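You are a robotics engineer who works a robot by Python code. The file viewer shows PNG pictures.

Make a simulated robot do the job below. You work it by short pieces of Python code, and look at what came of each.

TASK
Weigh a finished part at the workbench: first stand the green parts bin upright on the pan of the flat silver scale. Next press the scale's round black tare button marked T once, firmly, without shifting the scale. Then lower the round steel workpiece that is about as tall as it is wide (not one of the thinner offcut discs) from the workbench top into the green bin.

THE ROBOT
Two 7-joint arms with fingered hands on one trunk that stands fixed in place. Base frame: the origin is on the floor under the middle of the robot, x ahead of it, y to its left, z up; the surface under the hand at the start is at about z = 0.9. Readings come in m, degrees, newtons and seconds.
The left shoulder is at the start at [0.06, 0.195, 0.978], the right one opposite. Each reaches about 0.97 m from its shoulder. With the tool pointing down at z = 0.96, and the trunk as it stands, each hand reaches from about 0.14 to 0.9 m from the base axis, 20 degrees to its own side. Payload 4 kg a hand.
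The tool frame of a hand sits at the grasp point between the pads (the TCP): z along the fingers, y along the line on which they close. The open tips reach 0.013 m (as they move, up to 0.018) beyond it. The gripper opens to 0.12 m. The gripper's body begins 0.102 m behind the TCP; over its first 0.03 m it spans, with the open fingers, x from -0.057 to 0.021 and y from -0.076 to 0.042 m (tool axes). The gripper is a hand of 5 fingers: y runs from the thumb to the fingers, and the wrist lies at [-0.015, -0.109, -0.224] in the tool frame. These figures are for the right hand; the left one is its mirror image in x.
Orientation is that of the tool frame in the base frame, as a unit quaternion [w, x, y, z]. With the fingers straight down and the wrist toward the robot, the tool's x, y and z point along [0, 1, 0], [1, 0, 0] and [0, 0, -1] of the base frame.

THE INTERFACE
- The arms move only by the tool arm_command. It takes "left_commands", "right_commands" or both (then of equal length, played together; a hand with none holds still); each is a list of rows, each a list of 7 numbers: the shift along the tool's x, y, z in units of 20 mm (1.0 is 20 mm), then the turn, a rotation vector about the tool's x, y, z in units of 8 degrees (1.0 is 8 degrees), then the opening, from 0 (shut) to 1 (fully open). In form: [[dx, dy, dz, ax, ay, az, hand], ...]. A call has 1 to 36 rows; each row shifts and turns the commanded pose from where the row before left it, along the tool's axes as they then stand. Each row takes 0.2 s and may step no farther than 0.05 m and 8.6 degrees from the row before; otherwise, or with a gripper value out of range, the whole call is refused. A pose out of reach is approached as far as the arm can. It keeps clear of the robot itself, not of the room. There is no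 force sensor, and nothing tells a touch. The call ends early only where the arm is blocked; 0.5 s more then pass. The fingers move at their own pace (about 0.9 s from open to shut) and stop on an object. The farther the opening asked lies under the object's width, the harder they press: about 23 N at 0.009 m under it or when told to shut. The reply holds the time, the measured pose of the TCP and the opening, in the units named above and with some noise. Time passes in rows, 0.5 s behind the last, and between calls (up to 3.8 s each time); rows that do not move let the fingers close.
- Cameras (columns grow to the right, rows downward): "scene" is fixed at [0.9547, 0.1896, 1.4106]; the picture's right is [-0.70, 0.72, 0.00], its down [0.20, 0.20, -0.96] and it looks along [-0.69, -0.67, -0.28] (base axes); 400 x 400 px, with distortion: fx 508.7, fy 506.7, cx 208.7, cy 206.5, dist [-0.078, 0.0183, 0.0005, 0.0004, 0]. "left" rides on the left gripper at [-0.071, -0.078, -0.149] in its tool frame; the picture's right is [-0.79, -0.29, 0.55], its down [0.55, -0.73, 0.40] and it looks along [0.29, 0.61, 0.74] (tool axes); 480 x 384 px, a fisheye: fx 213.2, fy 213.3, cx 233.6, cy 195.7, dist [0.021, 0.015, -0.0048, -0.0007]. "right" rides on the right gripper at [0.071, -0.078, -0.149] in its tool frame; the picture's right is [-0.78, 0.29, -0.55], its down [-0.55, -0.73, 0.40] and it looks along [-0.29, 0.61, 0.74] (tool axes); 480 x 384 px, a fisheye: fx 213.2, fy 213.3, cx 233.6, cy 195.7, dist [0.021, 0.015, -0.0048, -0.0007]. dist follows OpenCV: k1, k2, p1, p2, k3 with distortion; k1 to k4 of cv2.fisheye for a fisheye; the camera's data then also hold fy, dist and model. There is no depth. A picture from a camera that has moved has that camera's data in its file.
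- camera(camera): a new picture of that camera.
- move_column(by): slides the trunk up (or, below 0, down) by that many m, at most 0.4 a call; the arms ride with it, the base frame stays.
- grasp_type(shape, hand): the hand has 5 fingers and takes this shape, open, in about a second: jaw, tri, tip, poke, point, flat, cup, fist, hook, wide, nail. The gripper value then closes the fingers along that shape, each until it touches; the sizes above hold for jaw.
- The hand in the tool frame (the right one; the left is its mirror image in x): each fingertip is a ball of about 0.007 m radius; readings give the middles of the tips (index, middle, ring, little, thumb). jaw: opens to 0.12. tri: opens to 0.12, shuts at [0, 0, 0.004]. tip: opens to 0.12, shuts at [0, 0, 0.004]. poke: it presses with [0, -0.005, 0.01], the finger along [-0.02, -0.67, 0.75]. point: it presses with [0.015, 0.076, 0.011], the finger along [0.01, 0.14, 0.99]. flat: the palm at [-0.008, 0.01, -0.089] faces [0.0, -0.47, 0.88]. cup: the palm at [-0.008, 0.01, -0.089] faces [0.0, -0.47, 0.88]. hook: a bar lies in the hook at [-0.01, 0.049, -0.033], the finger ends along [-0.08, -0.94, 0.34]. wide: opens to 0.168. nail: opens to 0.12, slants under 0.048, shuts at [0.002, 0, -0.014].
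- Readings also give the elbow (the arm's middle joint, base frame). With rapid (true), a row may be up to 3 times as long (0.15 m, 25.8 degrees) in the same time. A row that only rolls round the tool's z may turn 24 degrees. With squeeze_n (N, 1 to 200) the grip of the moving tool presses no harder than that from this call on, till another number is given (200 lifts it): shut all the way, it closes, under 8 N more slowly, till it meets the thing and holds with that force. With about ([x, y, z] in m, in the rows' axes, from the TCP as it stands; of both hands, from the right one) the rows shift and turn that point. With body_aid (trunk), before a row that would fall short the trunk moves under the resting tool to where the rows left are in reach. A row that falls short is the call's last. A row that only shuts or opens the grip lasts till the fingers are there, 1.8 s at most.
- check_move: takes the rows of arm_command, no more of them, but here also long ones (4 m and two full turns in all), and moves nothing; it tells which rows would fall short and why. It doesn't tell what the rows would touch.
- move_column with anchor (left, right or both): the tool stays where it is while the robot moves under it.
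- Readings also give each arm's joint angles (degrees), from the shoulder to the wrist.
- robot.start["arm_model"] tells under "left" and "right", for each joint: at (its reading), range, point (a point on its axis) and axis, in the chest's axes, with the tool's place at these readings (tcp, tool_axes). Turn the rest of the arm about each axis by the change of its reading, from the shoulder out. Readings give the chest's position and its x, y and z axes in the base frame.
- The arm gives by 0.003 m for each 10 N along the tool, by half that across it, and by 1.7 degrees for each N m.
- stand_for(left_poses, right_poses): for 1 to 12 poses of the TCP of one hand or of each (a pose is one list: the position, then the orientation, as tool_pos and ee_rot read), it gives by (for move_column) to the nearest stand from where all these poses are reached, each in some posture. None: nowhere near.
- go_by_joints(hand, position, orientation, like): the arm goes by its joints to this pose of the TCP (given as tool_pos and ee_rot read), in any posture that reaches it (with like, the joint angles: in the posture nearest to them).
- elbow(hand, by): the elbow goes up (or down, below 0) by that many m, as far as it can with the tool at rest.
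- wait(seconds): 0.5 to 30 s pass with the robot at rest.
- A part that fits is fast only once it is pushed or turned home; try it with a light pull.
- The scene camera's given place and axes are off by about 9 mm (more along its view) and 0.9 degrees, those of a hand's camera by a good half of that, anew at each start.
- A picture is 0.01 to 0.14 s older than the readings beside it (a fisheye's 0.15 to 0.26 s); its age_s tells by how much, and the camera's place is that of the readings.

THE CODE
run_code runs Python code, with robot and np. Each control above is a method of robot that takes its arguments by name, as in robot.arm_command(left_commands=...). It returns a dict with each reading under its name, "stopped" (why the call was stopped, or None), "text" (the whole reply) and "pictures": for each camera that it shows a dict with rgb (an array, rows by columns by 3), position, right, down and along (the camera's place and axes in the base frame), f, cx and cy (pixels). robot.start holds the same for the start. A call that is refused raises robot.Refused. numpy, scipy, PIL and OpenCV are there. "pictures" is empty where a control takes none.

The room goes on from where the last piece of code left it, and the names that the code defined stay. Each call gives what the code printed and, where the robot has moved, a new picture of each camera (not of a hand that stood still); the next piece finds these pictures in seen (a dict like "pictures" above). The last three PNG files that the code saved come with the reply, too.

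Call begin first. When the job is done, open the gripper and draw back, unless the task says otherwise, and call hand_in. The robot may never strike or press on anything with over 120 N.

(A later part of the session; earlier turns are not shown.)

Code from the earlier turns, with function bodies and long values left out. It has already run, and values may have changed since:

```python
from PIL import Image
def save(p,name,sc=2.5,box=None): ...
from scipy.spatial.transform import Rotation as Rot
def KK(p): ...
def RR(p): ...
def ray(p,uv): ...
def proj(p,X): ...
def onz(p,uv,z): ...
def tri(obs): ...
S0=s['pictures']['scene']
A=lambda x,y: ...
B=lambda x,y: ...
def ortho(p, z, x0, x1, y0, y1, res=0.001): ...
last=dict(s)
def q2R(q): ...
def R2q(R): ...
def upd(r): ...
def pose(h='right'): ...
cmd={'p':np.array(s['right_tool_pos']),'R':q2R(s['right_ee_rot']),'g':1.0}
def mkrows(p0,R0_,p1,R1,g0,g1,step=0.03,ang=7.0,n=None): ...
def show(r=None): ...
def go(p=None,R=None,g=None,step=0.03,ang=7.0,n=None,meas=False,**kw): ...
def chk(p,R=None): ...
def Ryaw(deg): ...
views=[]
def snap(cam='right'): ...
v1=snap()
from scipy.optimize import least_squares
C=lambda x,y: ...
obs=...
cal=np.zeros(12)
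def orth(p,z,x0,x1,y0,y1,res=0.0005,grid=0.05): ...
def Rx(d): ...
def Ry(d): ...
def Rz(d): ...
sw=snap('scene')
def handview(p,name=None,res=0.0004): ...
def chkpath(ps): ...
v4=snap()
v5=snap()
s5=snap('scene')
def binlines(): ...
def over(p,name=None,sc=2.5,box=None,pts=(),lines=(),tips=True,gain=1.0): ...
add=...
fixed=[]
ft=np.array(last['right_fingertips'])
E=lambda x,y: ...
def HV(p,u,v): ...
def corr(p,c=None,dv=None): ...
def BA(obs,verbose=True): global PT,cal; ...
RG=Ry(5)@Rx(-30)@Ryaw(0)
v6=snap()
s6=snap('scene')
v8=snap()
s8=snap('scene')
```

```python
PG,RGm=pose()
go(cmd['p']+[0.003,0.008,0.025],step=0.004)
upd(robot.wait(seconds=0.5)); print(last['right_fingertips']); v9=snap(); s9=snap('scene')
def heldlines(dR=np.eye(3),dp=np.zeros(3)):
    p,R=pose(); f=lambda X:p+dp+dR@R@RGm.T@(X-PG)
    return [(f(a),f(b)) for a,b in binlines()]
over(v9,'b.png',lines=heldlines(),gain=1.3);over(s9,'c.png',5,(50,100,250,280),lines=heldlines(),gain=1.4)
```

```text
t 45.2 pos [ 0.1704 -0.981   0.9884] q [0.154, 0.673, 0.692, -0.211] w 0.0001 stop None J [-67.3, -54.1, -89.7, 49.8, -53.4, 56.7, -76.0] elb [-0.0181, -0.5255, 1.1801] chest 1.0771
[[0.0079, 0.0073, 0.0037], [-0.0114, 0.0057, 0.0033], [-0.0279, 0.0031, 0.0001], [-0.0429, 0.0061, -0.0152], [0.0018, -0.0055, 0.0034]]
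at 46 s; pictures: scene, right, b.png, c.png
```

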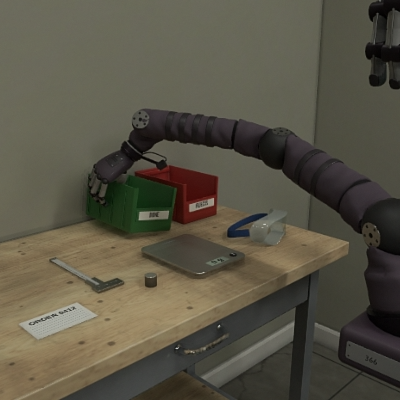

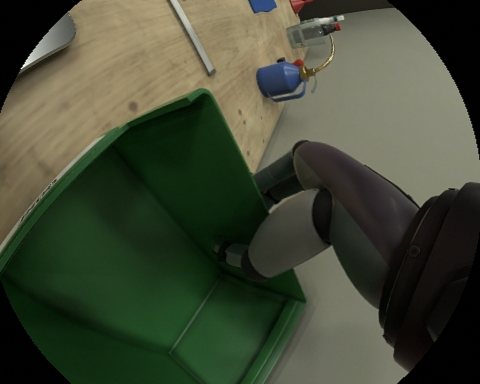

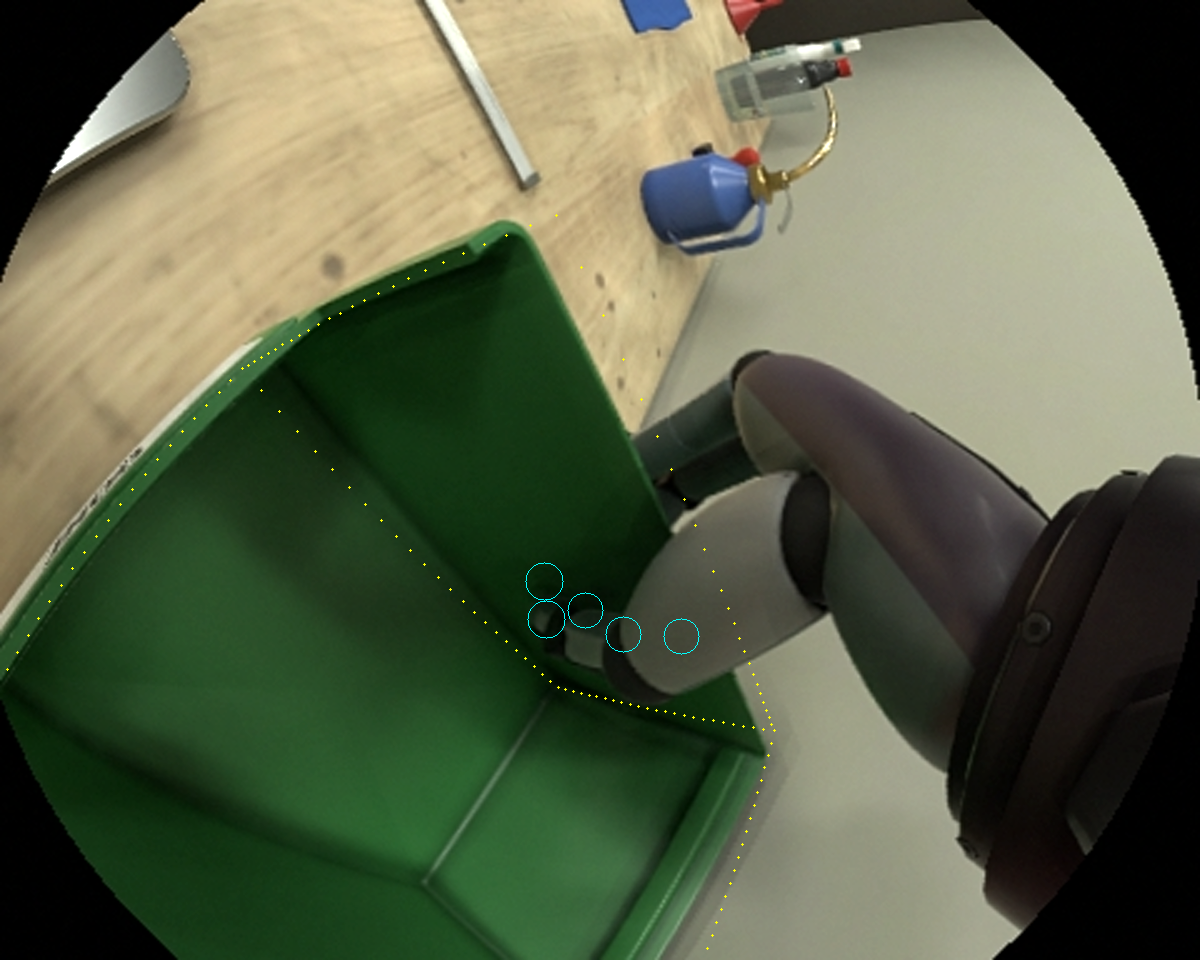

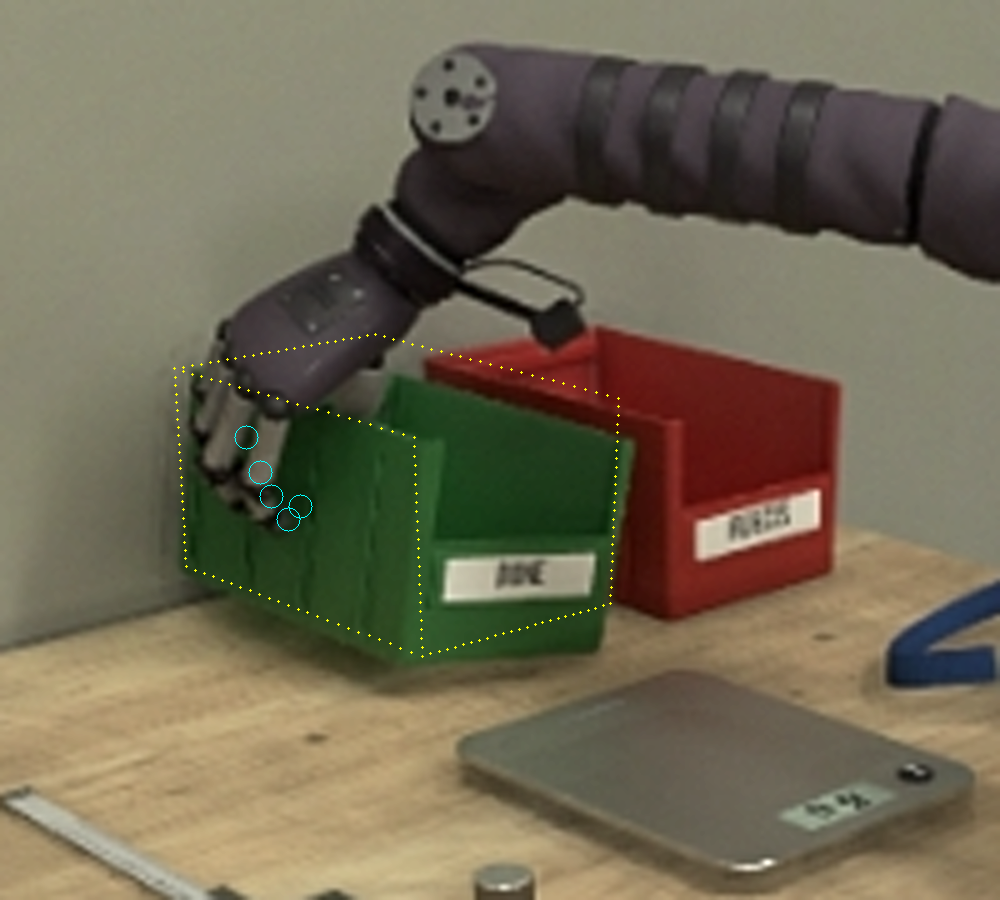

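```python
go(cmd['p']+[0.003,0.012,0.022],step=0.004)
upd(robot.wait(seconds=0.5)); print(last['right_fingertips']); v10=snap(); s10=snap('scene')
over(v10,'b.png',lines=heldlines(Ry(-12)),gain=1.3);over(s10,'c.png',5,(50,100,250,280),lines=heldlines(Ry(-12)),gain=1.4)
```

```text
t 47.6 pos [ 0.1741 -0.9678  1.0103] q [0.153, 0.673, 0.691, -0.213] w 0.0001 stop None J [-64.0, -51.3, -89.0, 54.8, -52.2, 55.9, -73.1] elb [-0.0266, -0.5168, 1.1959] chest 1.0771
[[0.0054, 0.0081, 0.0044], [-0.0117, 0.0048, 0.0043], [-0.0271, -0.0002, -0.0018], [-0.0429, 0.0061, -0.0152], [0.002, -0.0057, 0.003]]
at 48 s; pictures: scene, right, b.png, c.png
```

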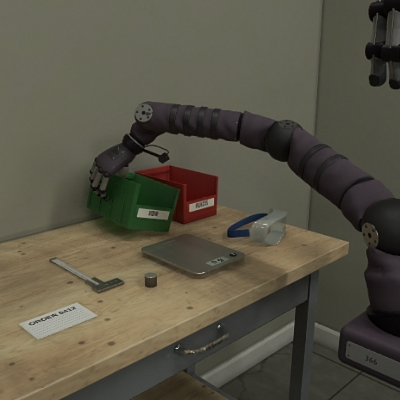

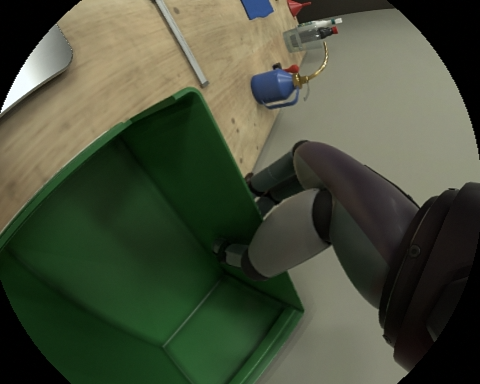

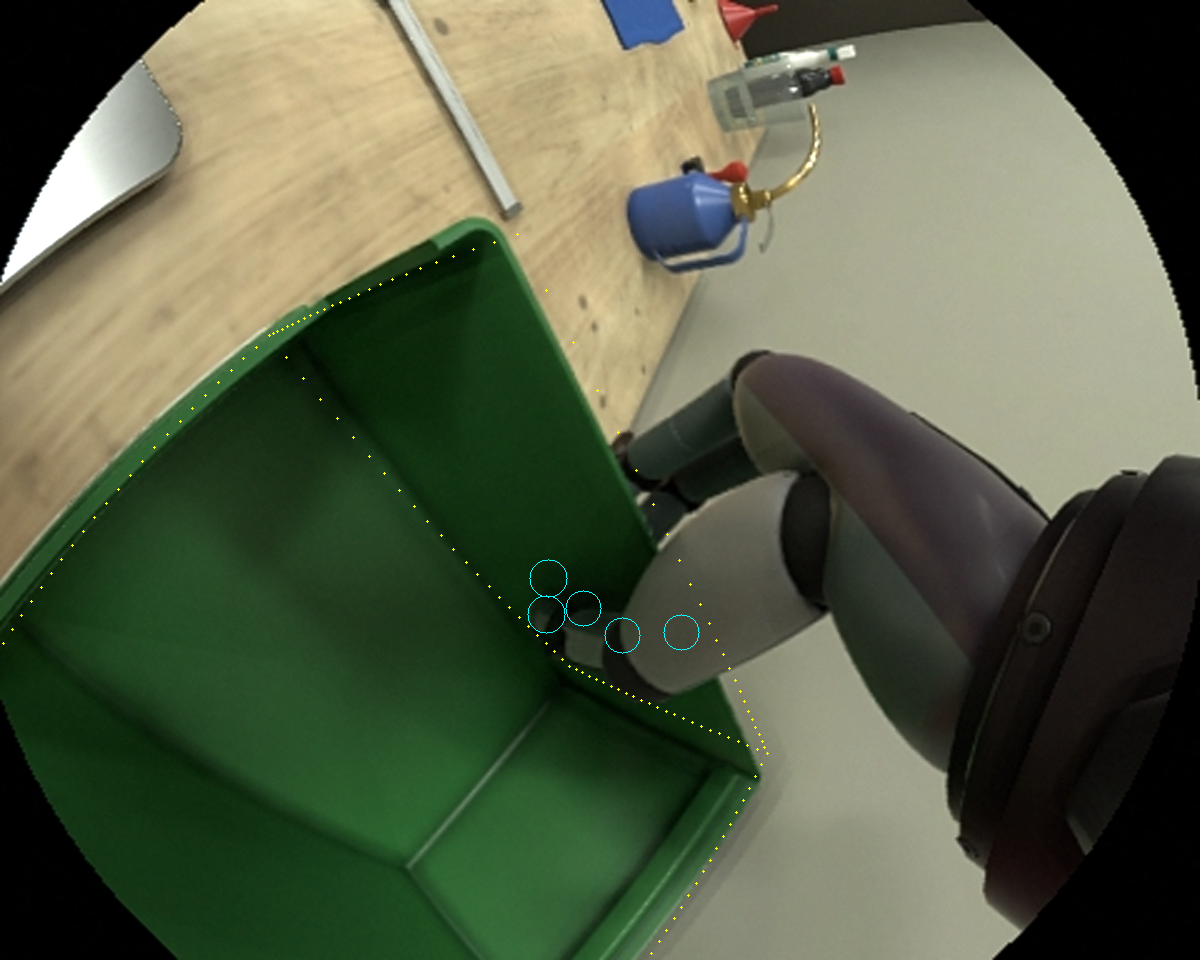

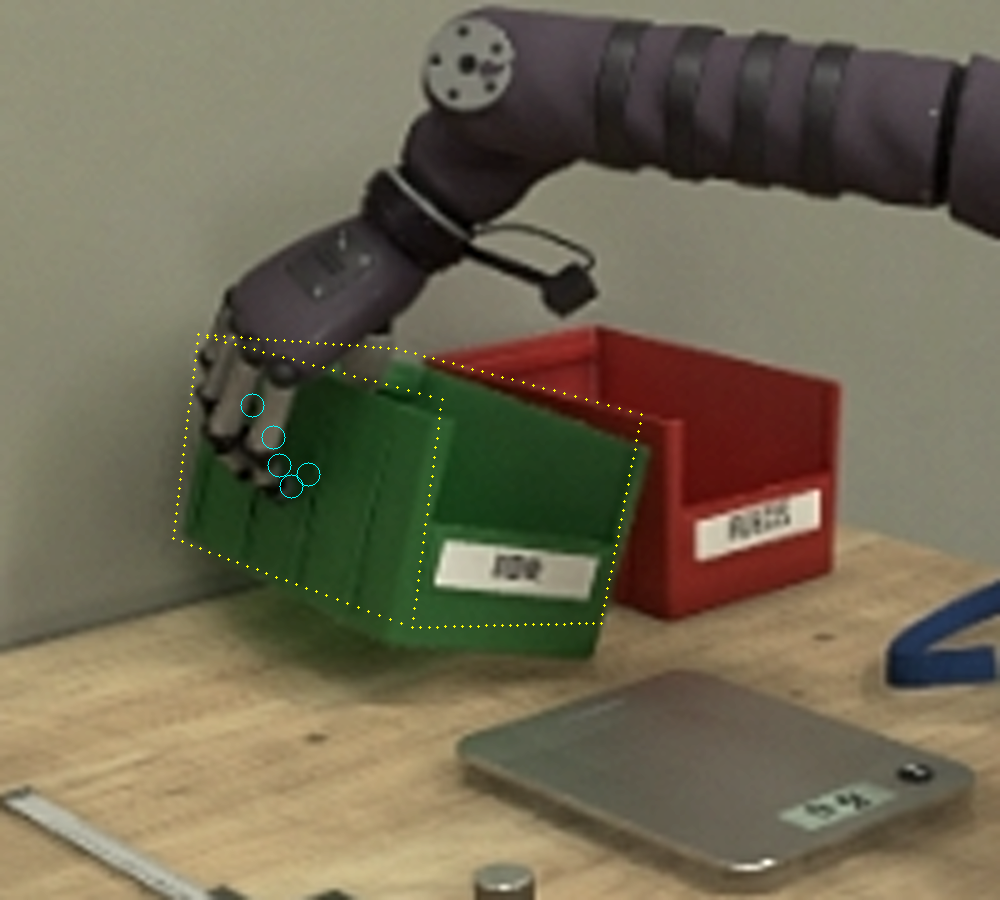

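```python
F=lambda x,y:((x+.5)/5+50-.5,(y+.5)/5+100-.5)
BM={k:PT[k].copy() for k in PT if k.startswith('b_')}
BM['b_blb']=np.array([0.170,-1.094,0.9]);BM['b_brb']=np.array([0.033,-1.094,0.9])
BM['in_br']=tri([(corr(v4),C(458,897)),(corr(v5),C(390,873)),(corr(v6),C(410,894)),(corr(v1),C(683,923)),(corr(v8),C(448,922))])[0]; print(BM['in_br'])
BM['b_flt']=tri([(corr(v4),C(463,718)),(corr(v5),C(350,482)),(corr(v6),C(411,279)),(corr(v8),C(552,200))])[0]; print(BM['b_flt'])
def fitbin(ob):
    def f(x):
        R=Rot.from_rotvec(x[3:]).as_matrix()
        return np.concatenate([proj(corr(p),x[:3]+R@(BM[n]-PG))[0]-uv for p,n,uv in ob])
    so=least_squares(f,np.r_[pose()[0],0,0,0],loss='soft_l1',x_scale=0.01)
    x=so.x;R=Rot.from_rotvec(x[3:]).as_matrix()
    print('pinch pt',x[:3],'tcp',pose()[0],'rot deg',np.degrees(x[3:]),'res',np.round(so.fun,1))
    for n in ('b_flb','b_frb','b_blb','b_brb'): print(n,x[:3]+R@(BM[n]-PG))
    return x[:3],R
bp,bR=fitbin([(v10,'b_flt',C(480,224)),(v10,'b_blt',C(760,775)),(v10,'in_br',C(406,866)),(s10,'b_frt',F(650,452)),(s10,'b_frb',F(592,657)),(s10,'b_flb',F(402,645)),(s10,'b_brt',F(400,362))])
```

```text
[ 0.0358 -1.0831  0.9135]
[ 0.1738 -0.8663  1.0246]
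pinch pt [ 0.1728 -0.9661  1.0083] tcp [ 0.1737 -0.9677  1.0107] rot deg [ -1.8293 -16.0649  -3.3188] res [-0.2 -0.1 -0.5 -0.2  0.5  0.1 -0.3 -0.8 -0.4 -0.7 -1.4 -1.2  3.8  0.7]
b_flb [ 0.1971 -0.8506  0.9454]
b_frb [ 0.0662 -0.8451  0.9067]
b_blb [ 0.1839 -1.0755  0.9492]
b_brb [ 0.0525 -1.0683  0.9112]
at 48 s; pictures: none, as the robot has not moved
```

```python
R1=bR.T@cmd['R']
chk(cmd['p']+[0.01,0.04,0.0],R1)
p_b,R_b=pose()
go(cmd['p']+[0.01,0.04,0.0],R1,step=0.005,ang=1.5)
upd(robot.wait(seconds=0.5)); print(last['right_fingertips']); v11=snap(); s11=snap('scene')
def heldlines():
    p,R=pose(); f=lambda X:p+R@R_b.T@(bp+bR@(X-PG)-p_b)
    L=[('b_flb','b_frb'),('b_flb','b_flt'),('b_frb','b_frt'),('b_flt','b_blt'),('b_blt','b_brt'),('b_brt','b_frt'),('b_flb','b_blb'),('b_blb','b_blt')]
    return [(f(BM[a]),f(BM[b])) for a,b in L]
over(v11,'b.png',lines=heldlines(),gain=1.3);over(s11,'c.png',5,(50,100,250,280),lines=heldlines(),gain=1.4)
```

```text
every row is in reach
right fingertips at the last pose, as now bent (base frame): [[0.191, -0.925, 1.002], [0.192, -0.939, 1.012], [0.193, -0.951, 1.024], [0.206, -0.958, 1.041], [0.179, -0.928, 1.011]]
t 51.1 pos [ 0.1846 -0.9282  1.0119] q [0.051, 0.62, 0.727, -0.29] w 0.0001 stop None J [-65.1, -43.9, -96.2, 64.5, -57.4, 60.1, -66.8] elb [-0.0113, -0.5059, 1.231] chest 1.0771
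[[0.0025, 0.008, 0.0049], [-0.0111, 0.0057, 0.0038], [-0.0271, -0.0002, -0.0018], [-0.0429, 0.0061, -0.0152], [0.0004, -0.006, 0.0031]]
at 52 s; pictures: scene, right, b.png, c.png
```

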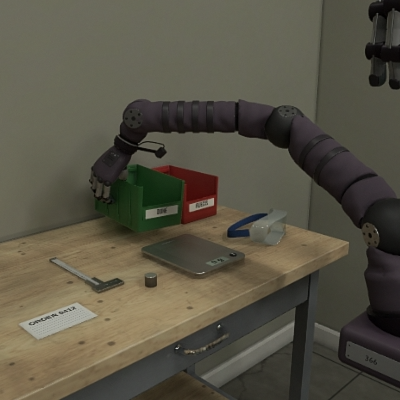

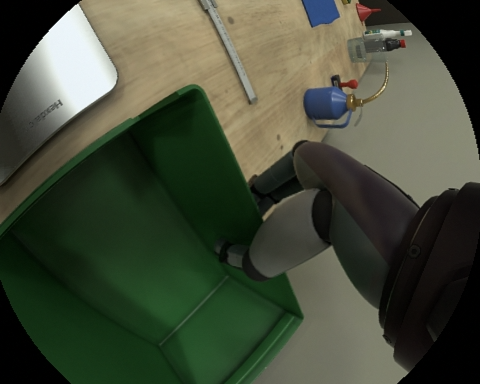

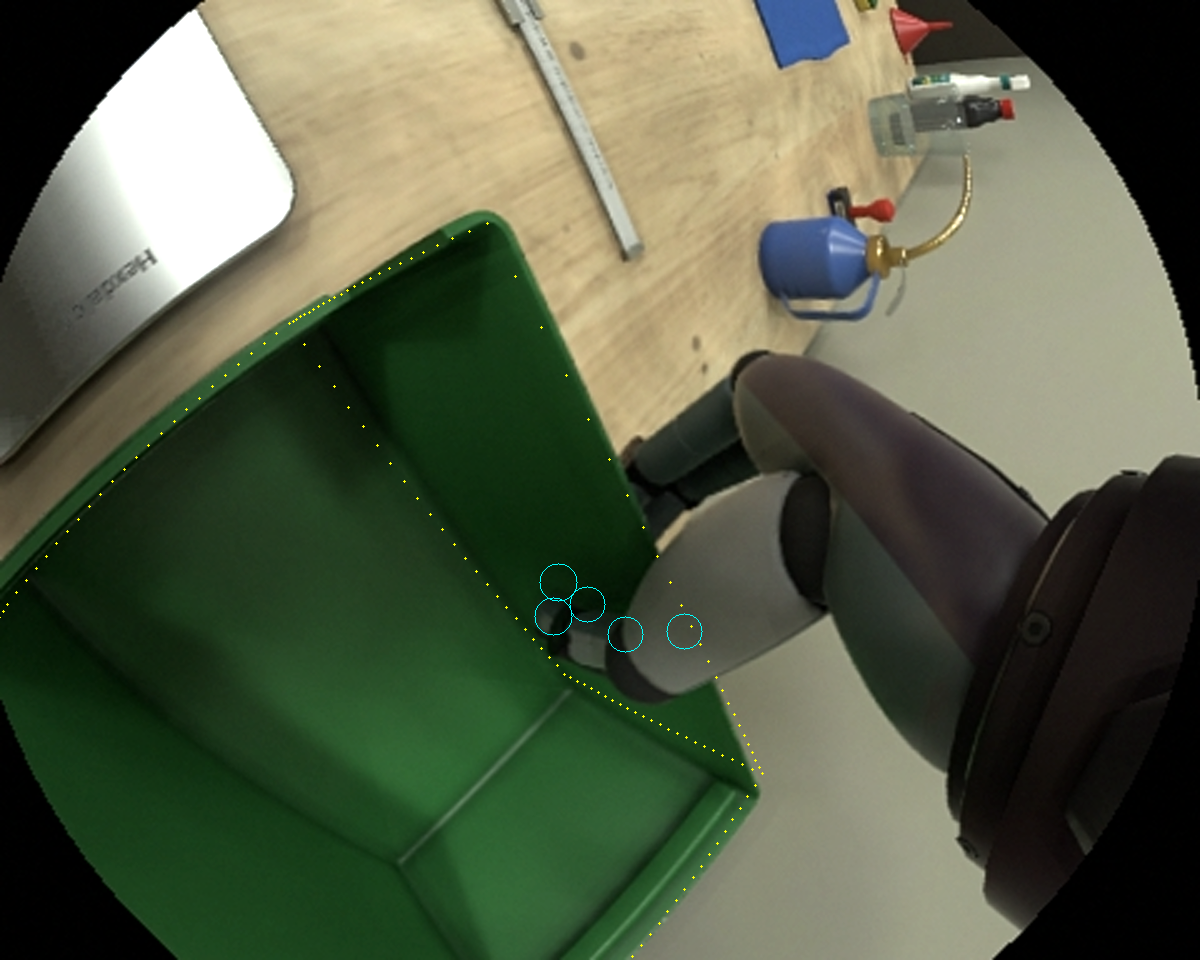

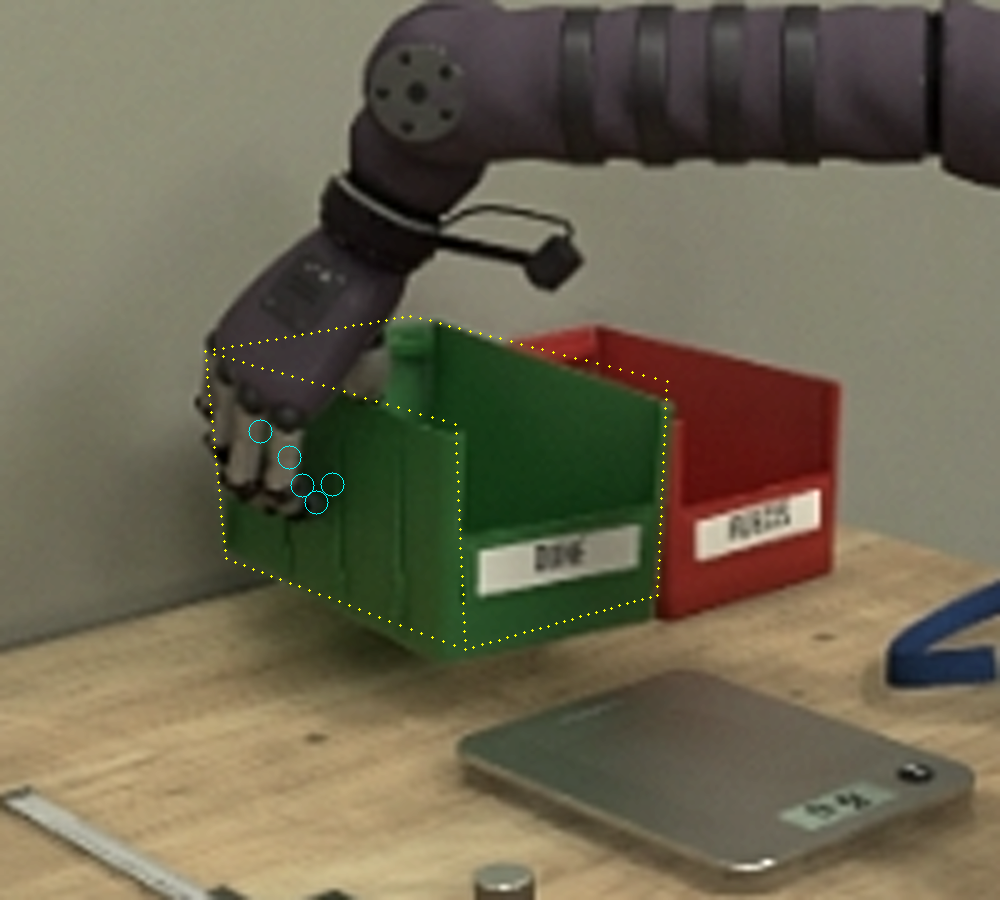

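```python
bp,bR=fitbin([(v11,'b_flt',C(488,216)),(v11,'b_blt',C(758,793)),(v11,'in_br',C(399,863)),(s11,'b_frt',F(676,404)),(s11,'b_frb',F(652,619)),(s11,'b_flb',F(450,662)),(s11,'b_brt',F(432,321))])
p_b,R_b=pose()
# bin centre (bottom) in model
bc=np.array([0.1015,-0.982,0.9])
def tcp_for(centre):
    Rn=bR.T@R_b   # measured-frame orientation that levels the bin
    pinch=np.array(centre)+(PG-bc)
    return pinch+bR.T@(p_b-bp),Rn
p1,R1=tcp_for([0.141,-0.722,0.945]); print(p1)
R1c=R1@R_b.T@cmd['R']
off=cmd['p']-p_b
go(cmd['p']+[0.005,0.01,0.006],R1c,step=0.005,ang=1.5)
go(p1+off,R1c,step=0.014,ang=1.5)
upd(robot.wait(seconds=0.5)); print(last['right_fingertips']); v12=snap(); s12=snap('scene')
over(v12,'b.png',lines=heldlines(),gain=1.3);over(s12,'c.png',5,(100,120,300,300),lines=heldlines(),gain=1.4)
```

```text
pinch pt [ 0.1829 -0.9277  1.0097] tcp [ 0.1847 -0.9282  1.0118] rot deg [-2.0209 -2.7904 -3.209 ] res [-0.2 -0.1 -0.1 -0.  -0.3  0.1 -0.8  0.  -0.6 -0.4 -0.6 -0.7 -0.3  0.1]
b_flb [ 0.1924 -0.812   0.9433]
b_frb [ 0.0561 -0.8061  0.9357]
b_blb [ 0.18   -1.0369  0.9494]
b_brb [ 0.0433 -1.0293  0.9426]
[ 0.2113 -0.7274  1.0111]
t 52.8 pos [ 0.1903 -0.9167  1.0173] q [0.03, 0.595, 0.749, -0.289] w 0.0001 stop None J [-67.4, -43.6, -96.2, 62.5, -57.2, 65.3, -69.4] elb [0.0005, -0.5083, 1.2344] chest 1.0771
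t 56.2 pos [ 0.2114 -0.729   1.0132] q [0.031, 0.594, 0.751, -0.288] w 0.0001 stop None J [-23.3, -24.7, -68.7, 111.6, -46.8, 42.0, -50.5] elb [-0.0514, -0.3866, 1.3575] chest 1.0771
[[0.0025, 0.008, 0.0049], [-0.0111, 0.0057, 0.0038], [-0.0271, -0.0002, -0.0018], [-0.0429, 0.0061, -0.0152], [0.0004, -0.006, 0.0031]]
at 57 s; pictures: scene, right, b.png, c.png
```

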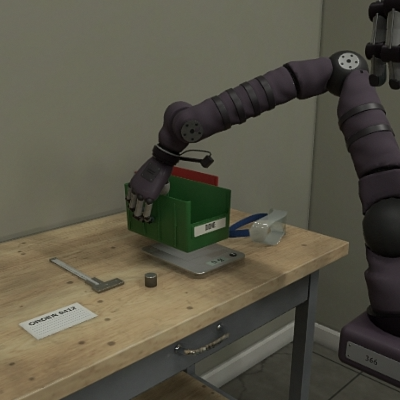

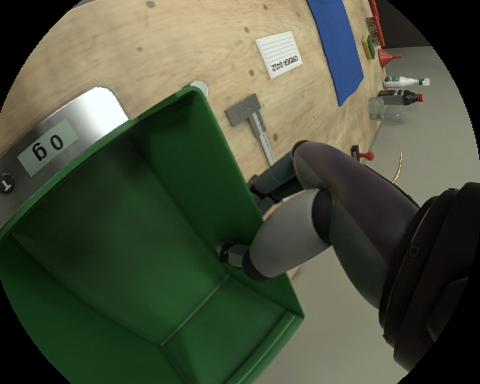

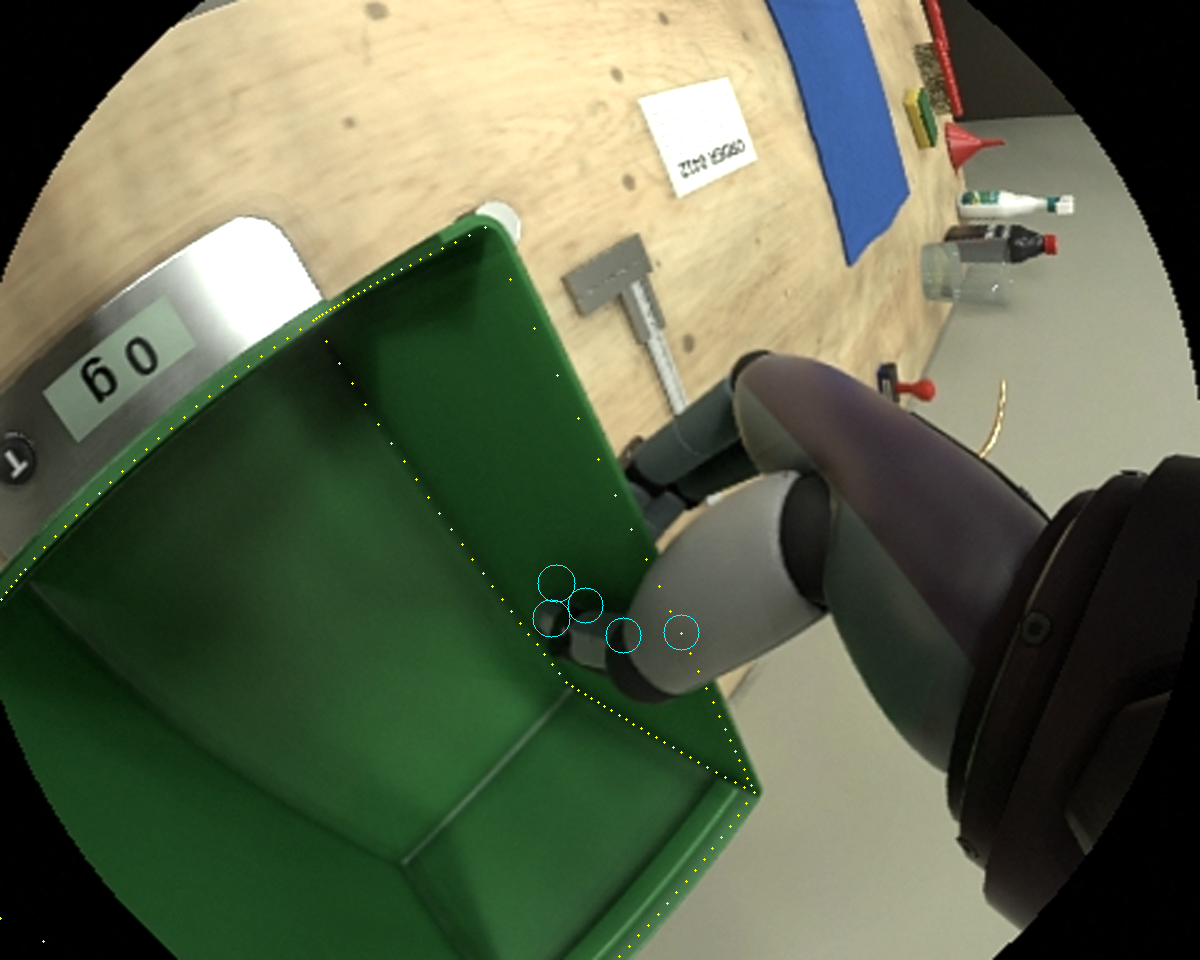

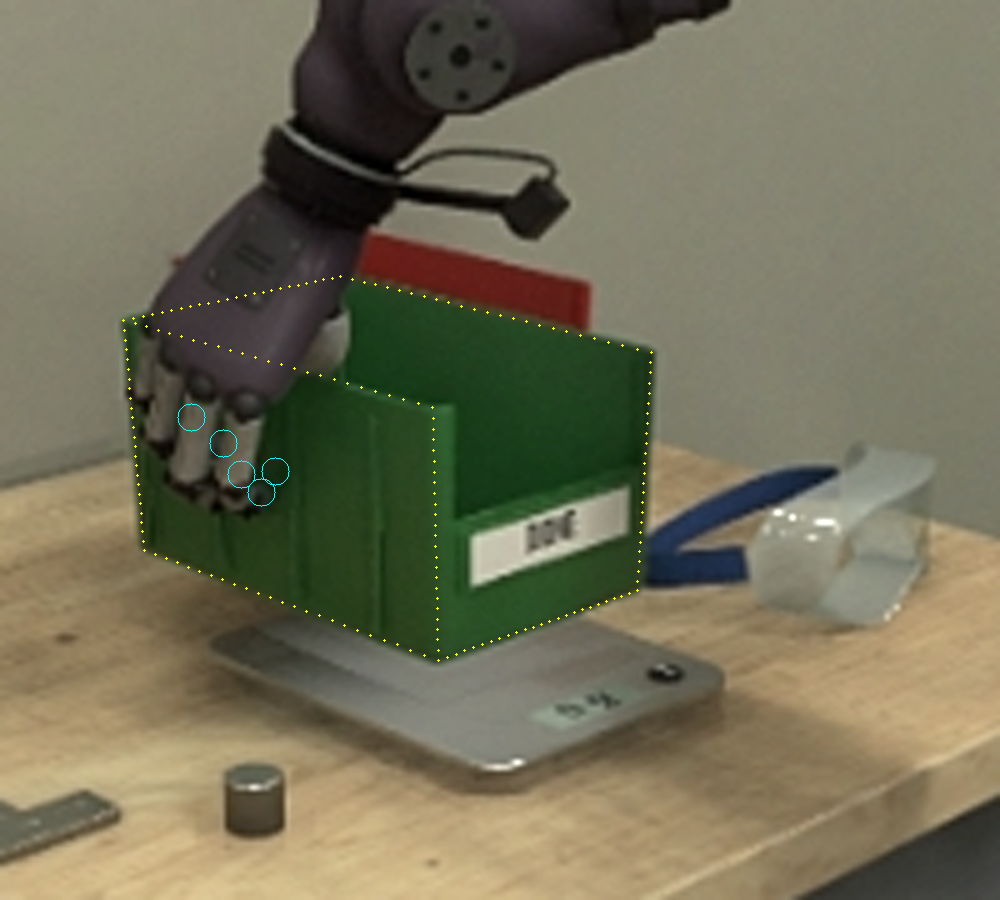

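```python
for l in heldlines(): print(l)
go(cmd['p']+[-0.001,0.004,-0.022],step=0.004)
def disp(p,z=0.916):
    return orth(p,z,0.04,0.24,-0.64,-0.54,0.0005,0)
ims=[disp(snap())]
for i in range(3):
    go(cmd['p']+[0,0,-0.003],step=0.0015); upd(robot.wait(seconds=0.5)); ims.append(disp(snap()))
v13=views[-1]; s13=snap('scene')
Image.fromarray(np.vstack([np.hstack(ims[:2]),np.hstack(ims[2:])])).save('a.png')
over(s13,'c.png',5,(100,120,300,300),lines=heldlines(),gain=1.4)
```

```text
(array([ 0.2097, -0.6094,  0.9499]), array([ 0.0731, -0.6108,  0.9488]))
(array([ 0.2097, -0.6094,  0.9499]), array([ 0.2137, -0.6081,  1.0729]))
(array([ 0.0731, -0.6108,  0.9488]), array([ 0.0655, -0.6117,  1.0704]))
(array([ 0.2137, -0.6081,  1.0729]), array([ 0.2137, -0.8391,  1.0705]))
(array([ 0.2137, -0.8391,  1.0705]), array([ 0.0682, -0.8393,  1.07  ]))
(array([ 0.0682, -0.8393,  1.07  ]), array([ 0.0655, -0.6117,  1.0704]))
(array([ 0.2097, -0.6094,  0.9499]), array([ 0.2097, -0.8347,  0.9463]))
(array([ 0.2097, -0.8347,  0.9463]), array([ 0.2137, -0.8391,  1.0705]))
t 58.4 pos [ 0.2108 -0.7228  0.9909] q [0.028, 0.594, 0.751, -0.287] w 0.0001 stop None J [-24.2, -23.6, -71.9, 114.2, -47.6, 38.0, -49.5] elb [-0.0409, -0.3889, 1.3562] chest 1.0771
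t 59.2 pos [ 0.2113 -0.7231  0.9876] q [0.029, 0.594, 0.751, -0.287] w 0.0001 stop None J [-24.4, -23.5, -72.5, 114.5, -47.8, 37.5, -49.4] elb [-0.0436, -0.3882, 1.3548] chest 1.0771
t 60.6 pos [ 0.2096 -0.7237  0.9836] q [0.029, 0.593, 0.751, -0.288] w 0.0001 stop None J [-24.7, -23.3, -73.2, 114.7, -47.9, 36.9, -49.3] elb [-0.041, -0.3874, 1.3577] chest 1.0771
t 61.9 pos [ 0.2107 -0.723   0.9823] q [0.029, 0.595, 0.75, -0.288] w 0.0001 stop None J [-24.8, -23.1, -73.4, 114.9, -48.1, 36.4, -49.2] elb [-0.0431, -0.3904, 1.3558] chest 1.0772
at 62 s; pictures: scene, right, a.png, c.png
```

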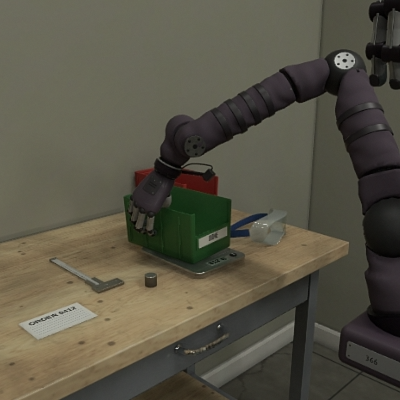

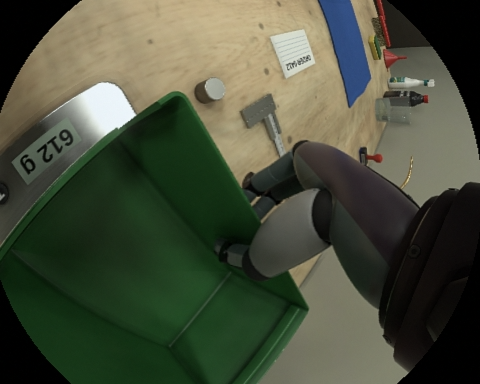

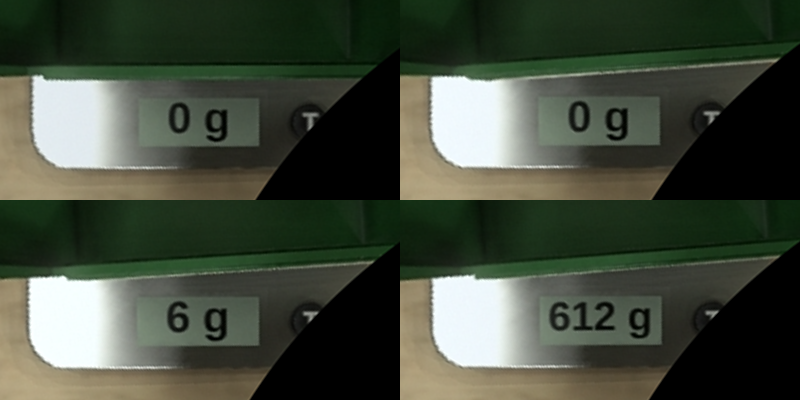

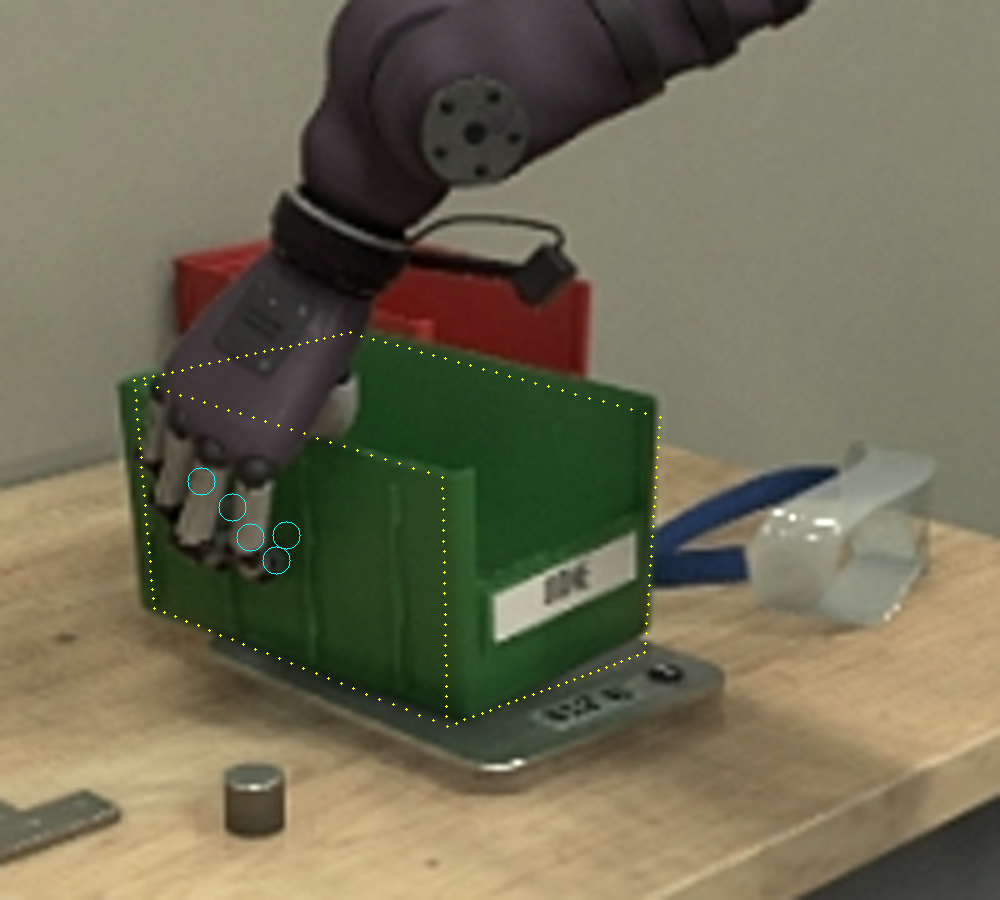

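```python
print(last['right_fingertips'])
over(v13,'b.png',gain=1.3)
G=lambda x,y:((x+.5)/5+100-.5,(y+.5)/5+120-.5)
bp,bR=fitbin([(v13,'b_flt',(175,94.5)),(v13,'b_blt',(308,309)),(v13,'in_br',(168,347)),(s13,'b_frt',G(657,399)),(s13,'b_frb',G(646,637)),(s13,'b_flb',G(466,722)),(s13,'b_blt',G(120,384)),(s13,'b_blb',G(138,603))])
p_b,R_b=pose()
over(s13,'c.png',5,(100,120,300,300),lines=heldlines(),gain=1.4)
```

```text
[[0.0063, 0.0082, 0.005], [-0.0117, 0.0057, 0.0042], [-0.0268, 0.0011, -0.0024], [-0.0429, 0.0061, -0.0152], [0.0016, -0.0053, 0.0027]]
pinch pt [ 0.2078 -0.7229  0.9801] tcp [ 0.211  -0.723   0.9821] rot deg [-0.4626  1.8801  4.3455] res [-0.1 -0.2 -0.5  0.3  0.6 -0.  -0.6  0.6 -0.7 -0.8 -0.4 -0.4 -0.  -0.5  1.3  0.8]
b_flb [ 0.1966 -0.6056  0.9169]
b_frb [ 0.0605 -0.6176  0.9205]
b_blb [ 0.2139 -0.8303  0.9168]
b_brb [ 0.0774 -0.8407  0.9213]
at 62 s; pictures: b.png, c.png
```

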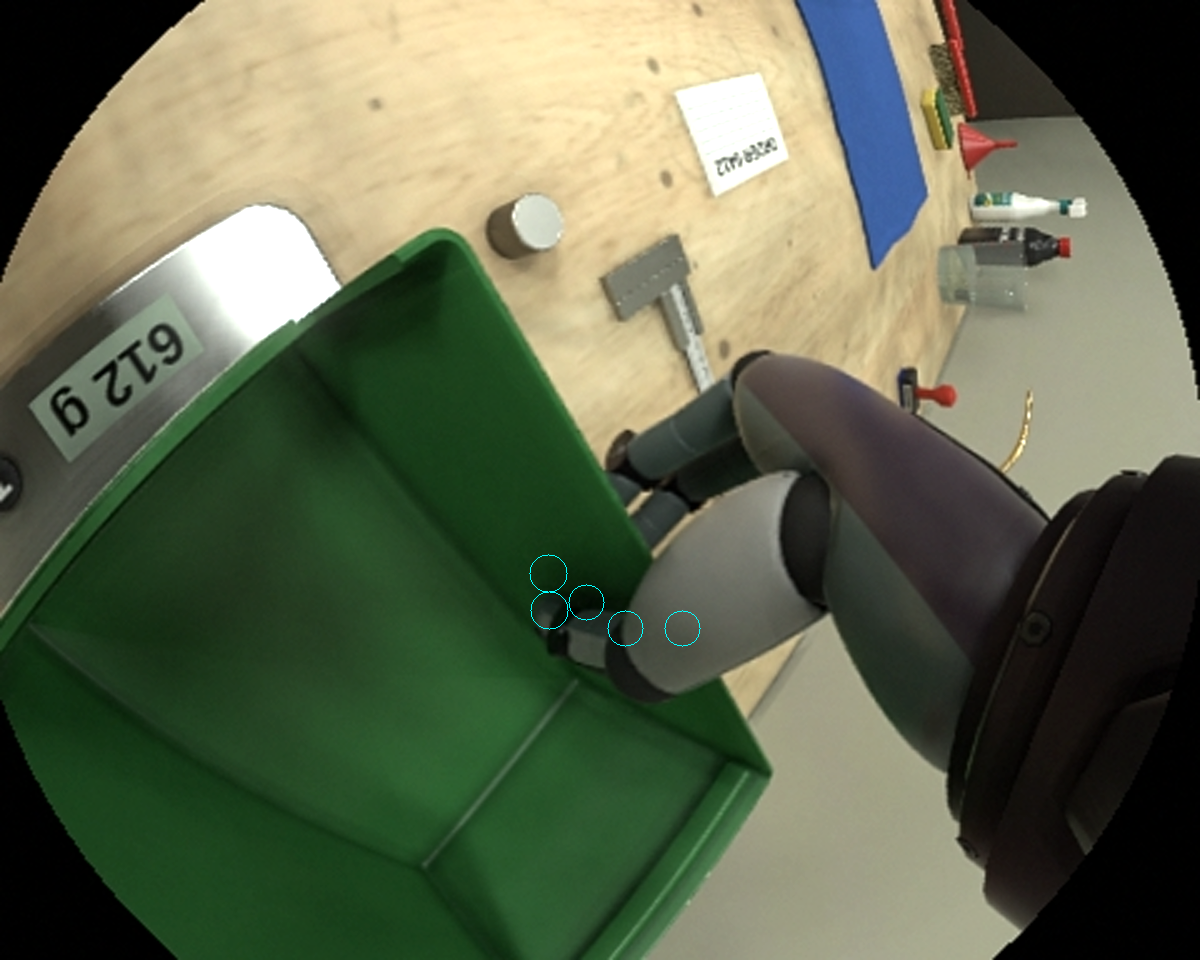

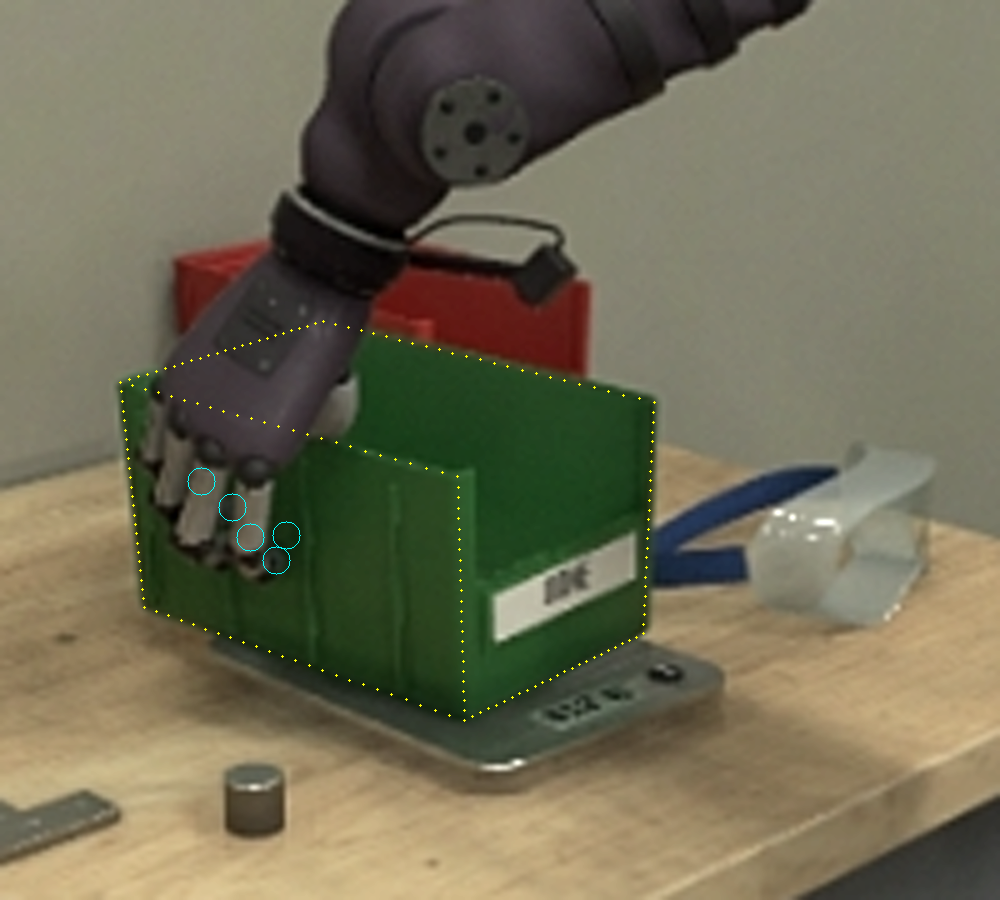

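```python
go(cmd['p']+[0,0,0.0003],Ry(-2.5)@cmd['R'],n=4)
ims=[disp(snap())]
rows=[[0,0,0,0,0,0,g] for g in (0.03,0.06,0.09,0.12,0.16,0.2,0.25,0.3,0.35,0.4)]
upd(robot.arm_command(right_commands=rows)); cmd['g']=0.4; show(); print(last['right_fingertips'])
v14=snap(); ims.append(disp(v14)); s14=snap('scene')
Image.fromarray(np.hstack(ims)).save('a.png')
over(s14,'c.png',5,(100,120,300,300),gain=1.4)
```

```text
t 63.6 pos [ 0.2101 -0.723   0.9825] q [0.044, 0.601, 0.749, -0.277] w 0.0001 stop None J [-23.1, -24.9, -71.9, 115.6, -47.8, 35.2, -49.7] elb [-0.0527, -0.3873, 1.3555] chest 1.0773
t 67.3 pos [ 0.2112 -0.7221  0.9816] q [0.046, 0.598, 0.751, -0.275] w 0.0472 stop None J [-23.4, -25.2, -72.2, 115.7, -47.9, 35.1, -50.0] elb [-0.0529, -0.3881, 1.3488] chest 1.0773
[[0.0058, 0.0313, 0.0058], [-0.0111, 0.0305, 0.0054], [-0.0281, 0.0322, 0.0001], [-0.0436, 0.0348, -0.0142], [-0.0003, -0.0313, 0.0037]]
at 67 s; pictures: scene, right, a.png, c.png
```

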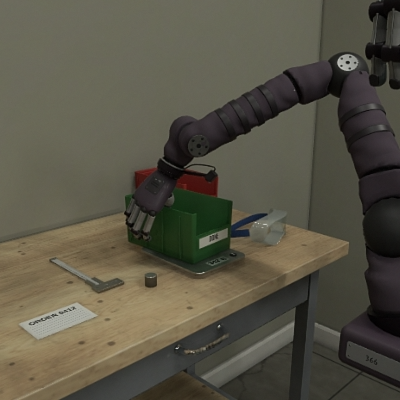

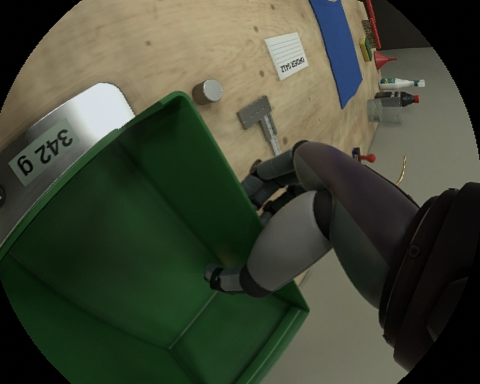

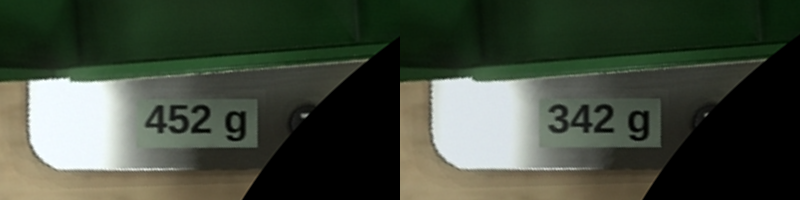

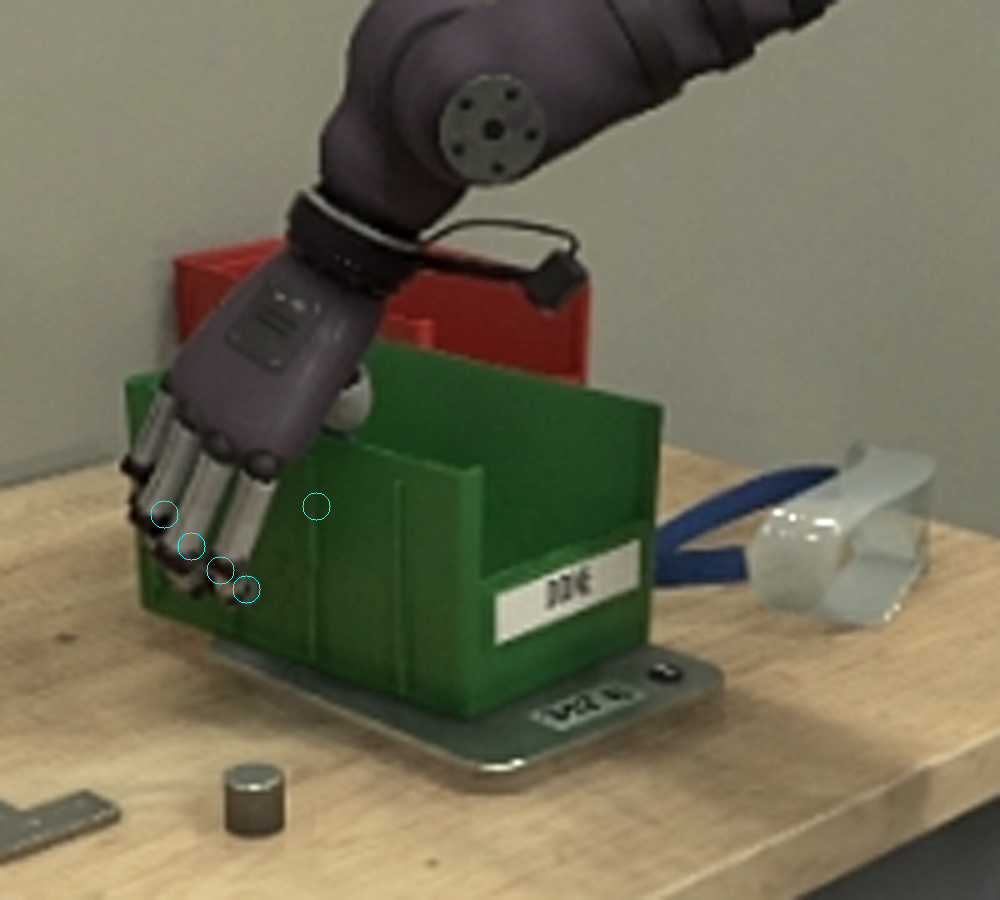

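```python
go(cmd['p']+[0,0,0.115],step=0.012)
ims=[disp(snap())]
chk([0.10,-0.58,1.10],Ryaw(-90))
go([0.16,-0.66,1.13],Ryaw(-45),step=0.02,ang=6)
go([0.10,-0.58,1.10],Ryaw(-90),step=0.02,ang=6)
upd(robot.wait(seconds=0.5)); v15=snap(); s15=snap('scene'); ims.append(disp(v15))
Image.fromarray(np.hstack(ims)).save('a.png')
over(v15,'b.png',pts=[PT['T'],PT['cyl'],PT['k1'],PT['k9']])
```

```text
t 69.8 pos [ 0.2119 -0.7225  1.095 ] q [0.047, 0.599, 0.751, -0.275] w 0.0472 stop None J [-16.7, -28.3, -54.3, 105.1, -42.7, 53.6, -53.1] elb [-0.0727, -0.3728, 1.3564] chest 1.0773
every row is in reach
right fingertips at the last pose, as now bent (base frame): [[0.105, -0.611, 1.096], [0.088, -0.611, 1.096], [0.071, -0.612, 1.101], [0.056, -0.615, 1.116], [0.099, -0.548, 1.097]]
t 72.6 pos [ 0.1594 -0.6588  1.131 ] q [0.001, 0.924, 0.382, 0.004] w 0.0472 stop None J [13.9, -35.1, -34.6, 113.0, -32.4, 45.1, -0.8] elb [-0.116, -0.2791, 1.3726] chest 1.077
t 75.4 pos [ 0.0975 -0.5784  1.1016] q [0.0, 1.0, 0.001, 0.002] w 0.0472 stop None J [57.5, -40.4, -4.9, 137.8, -45.5, 36.9, 53.0] elb [-0.0495, -0.1394, 1.4091] chest 1.0769
at 76 s; pictures: scene, right, a.png, b.png
```

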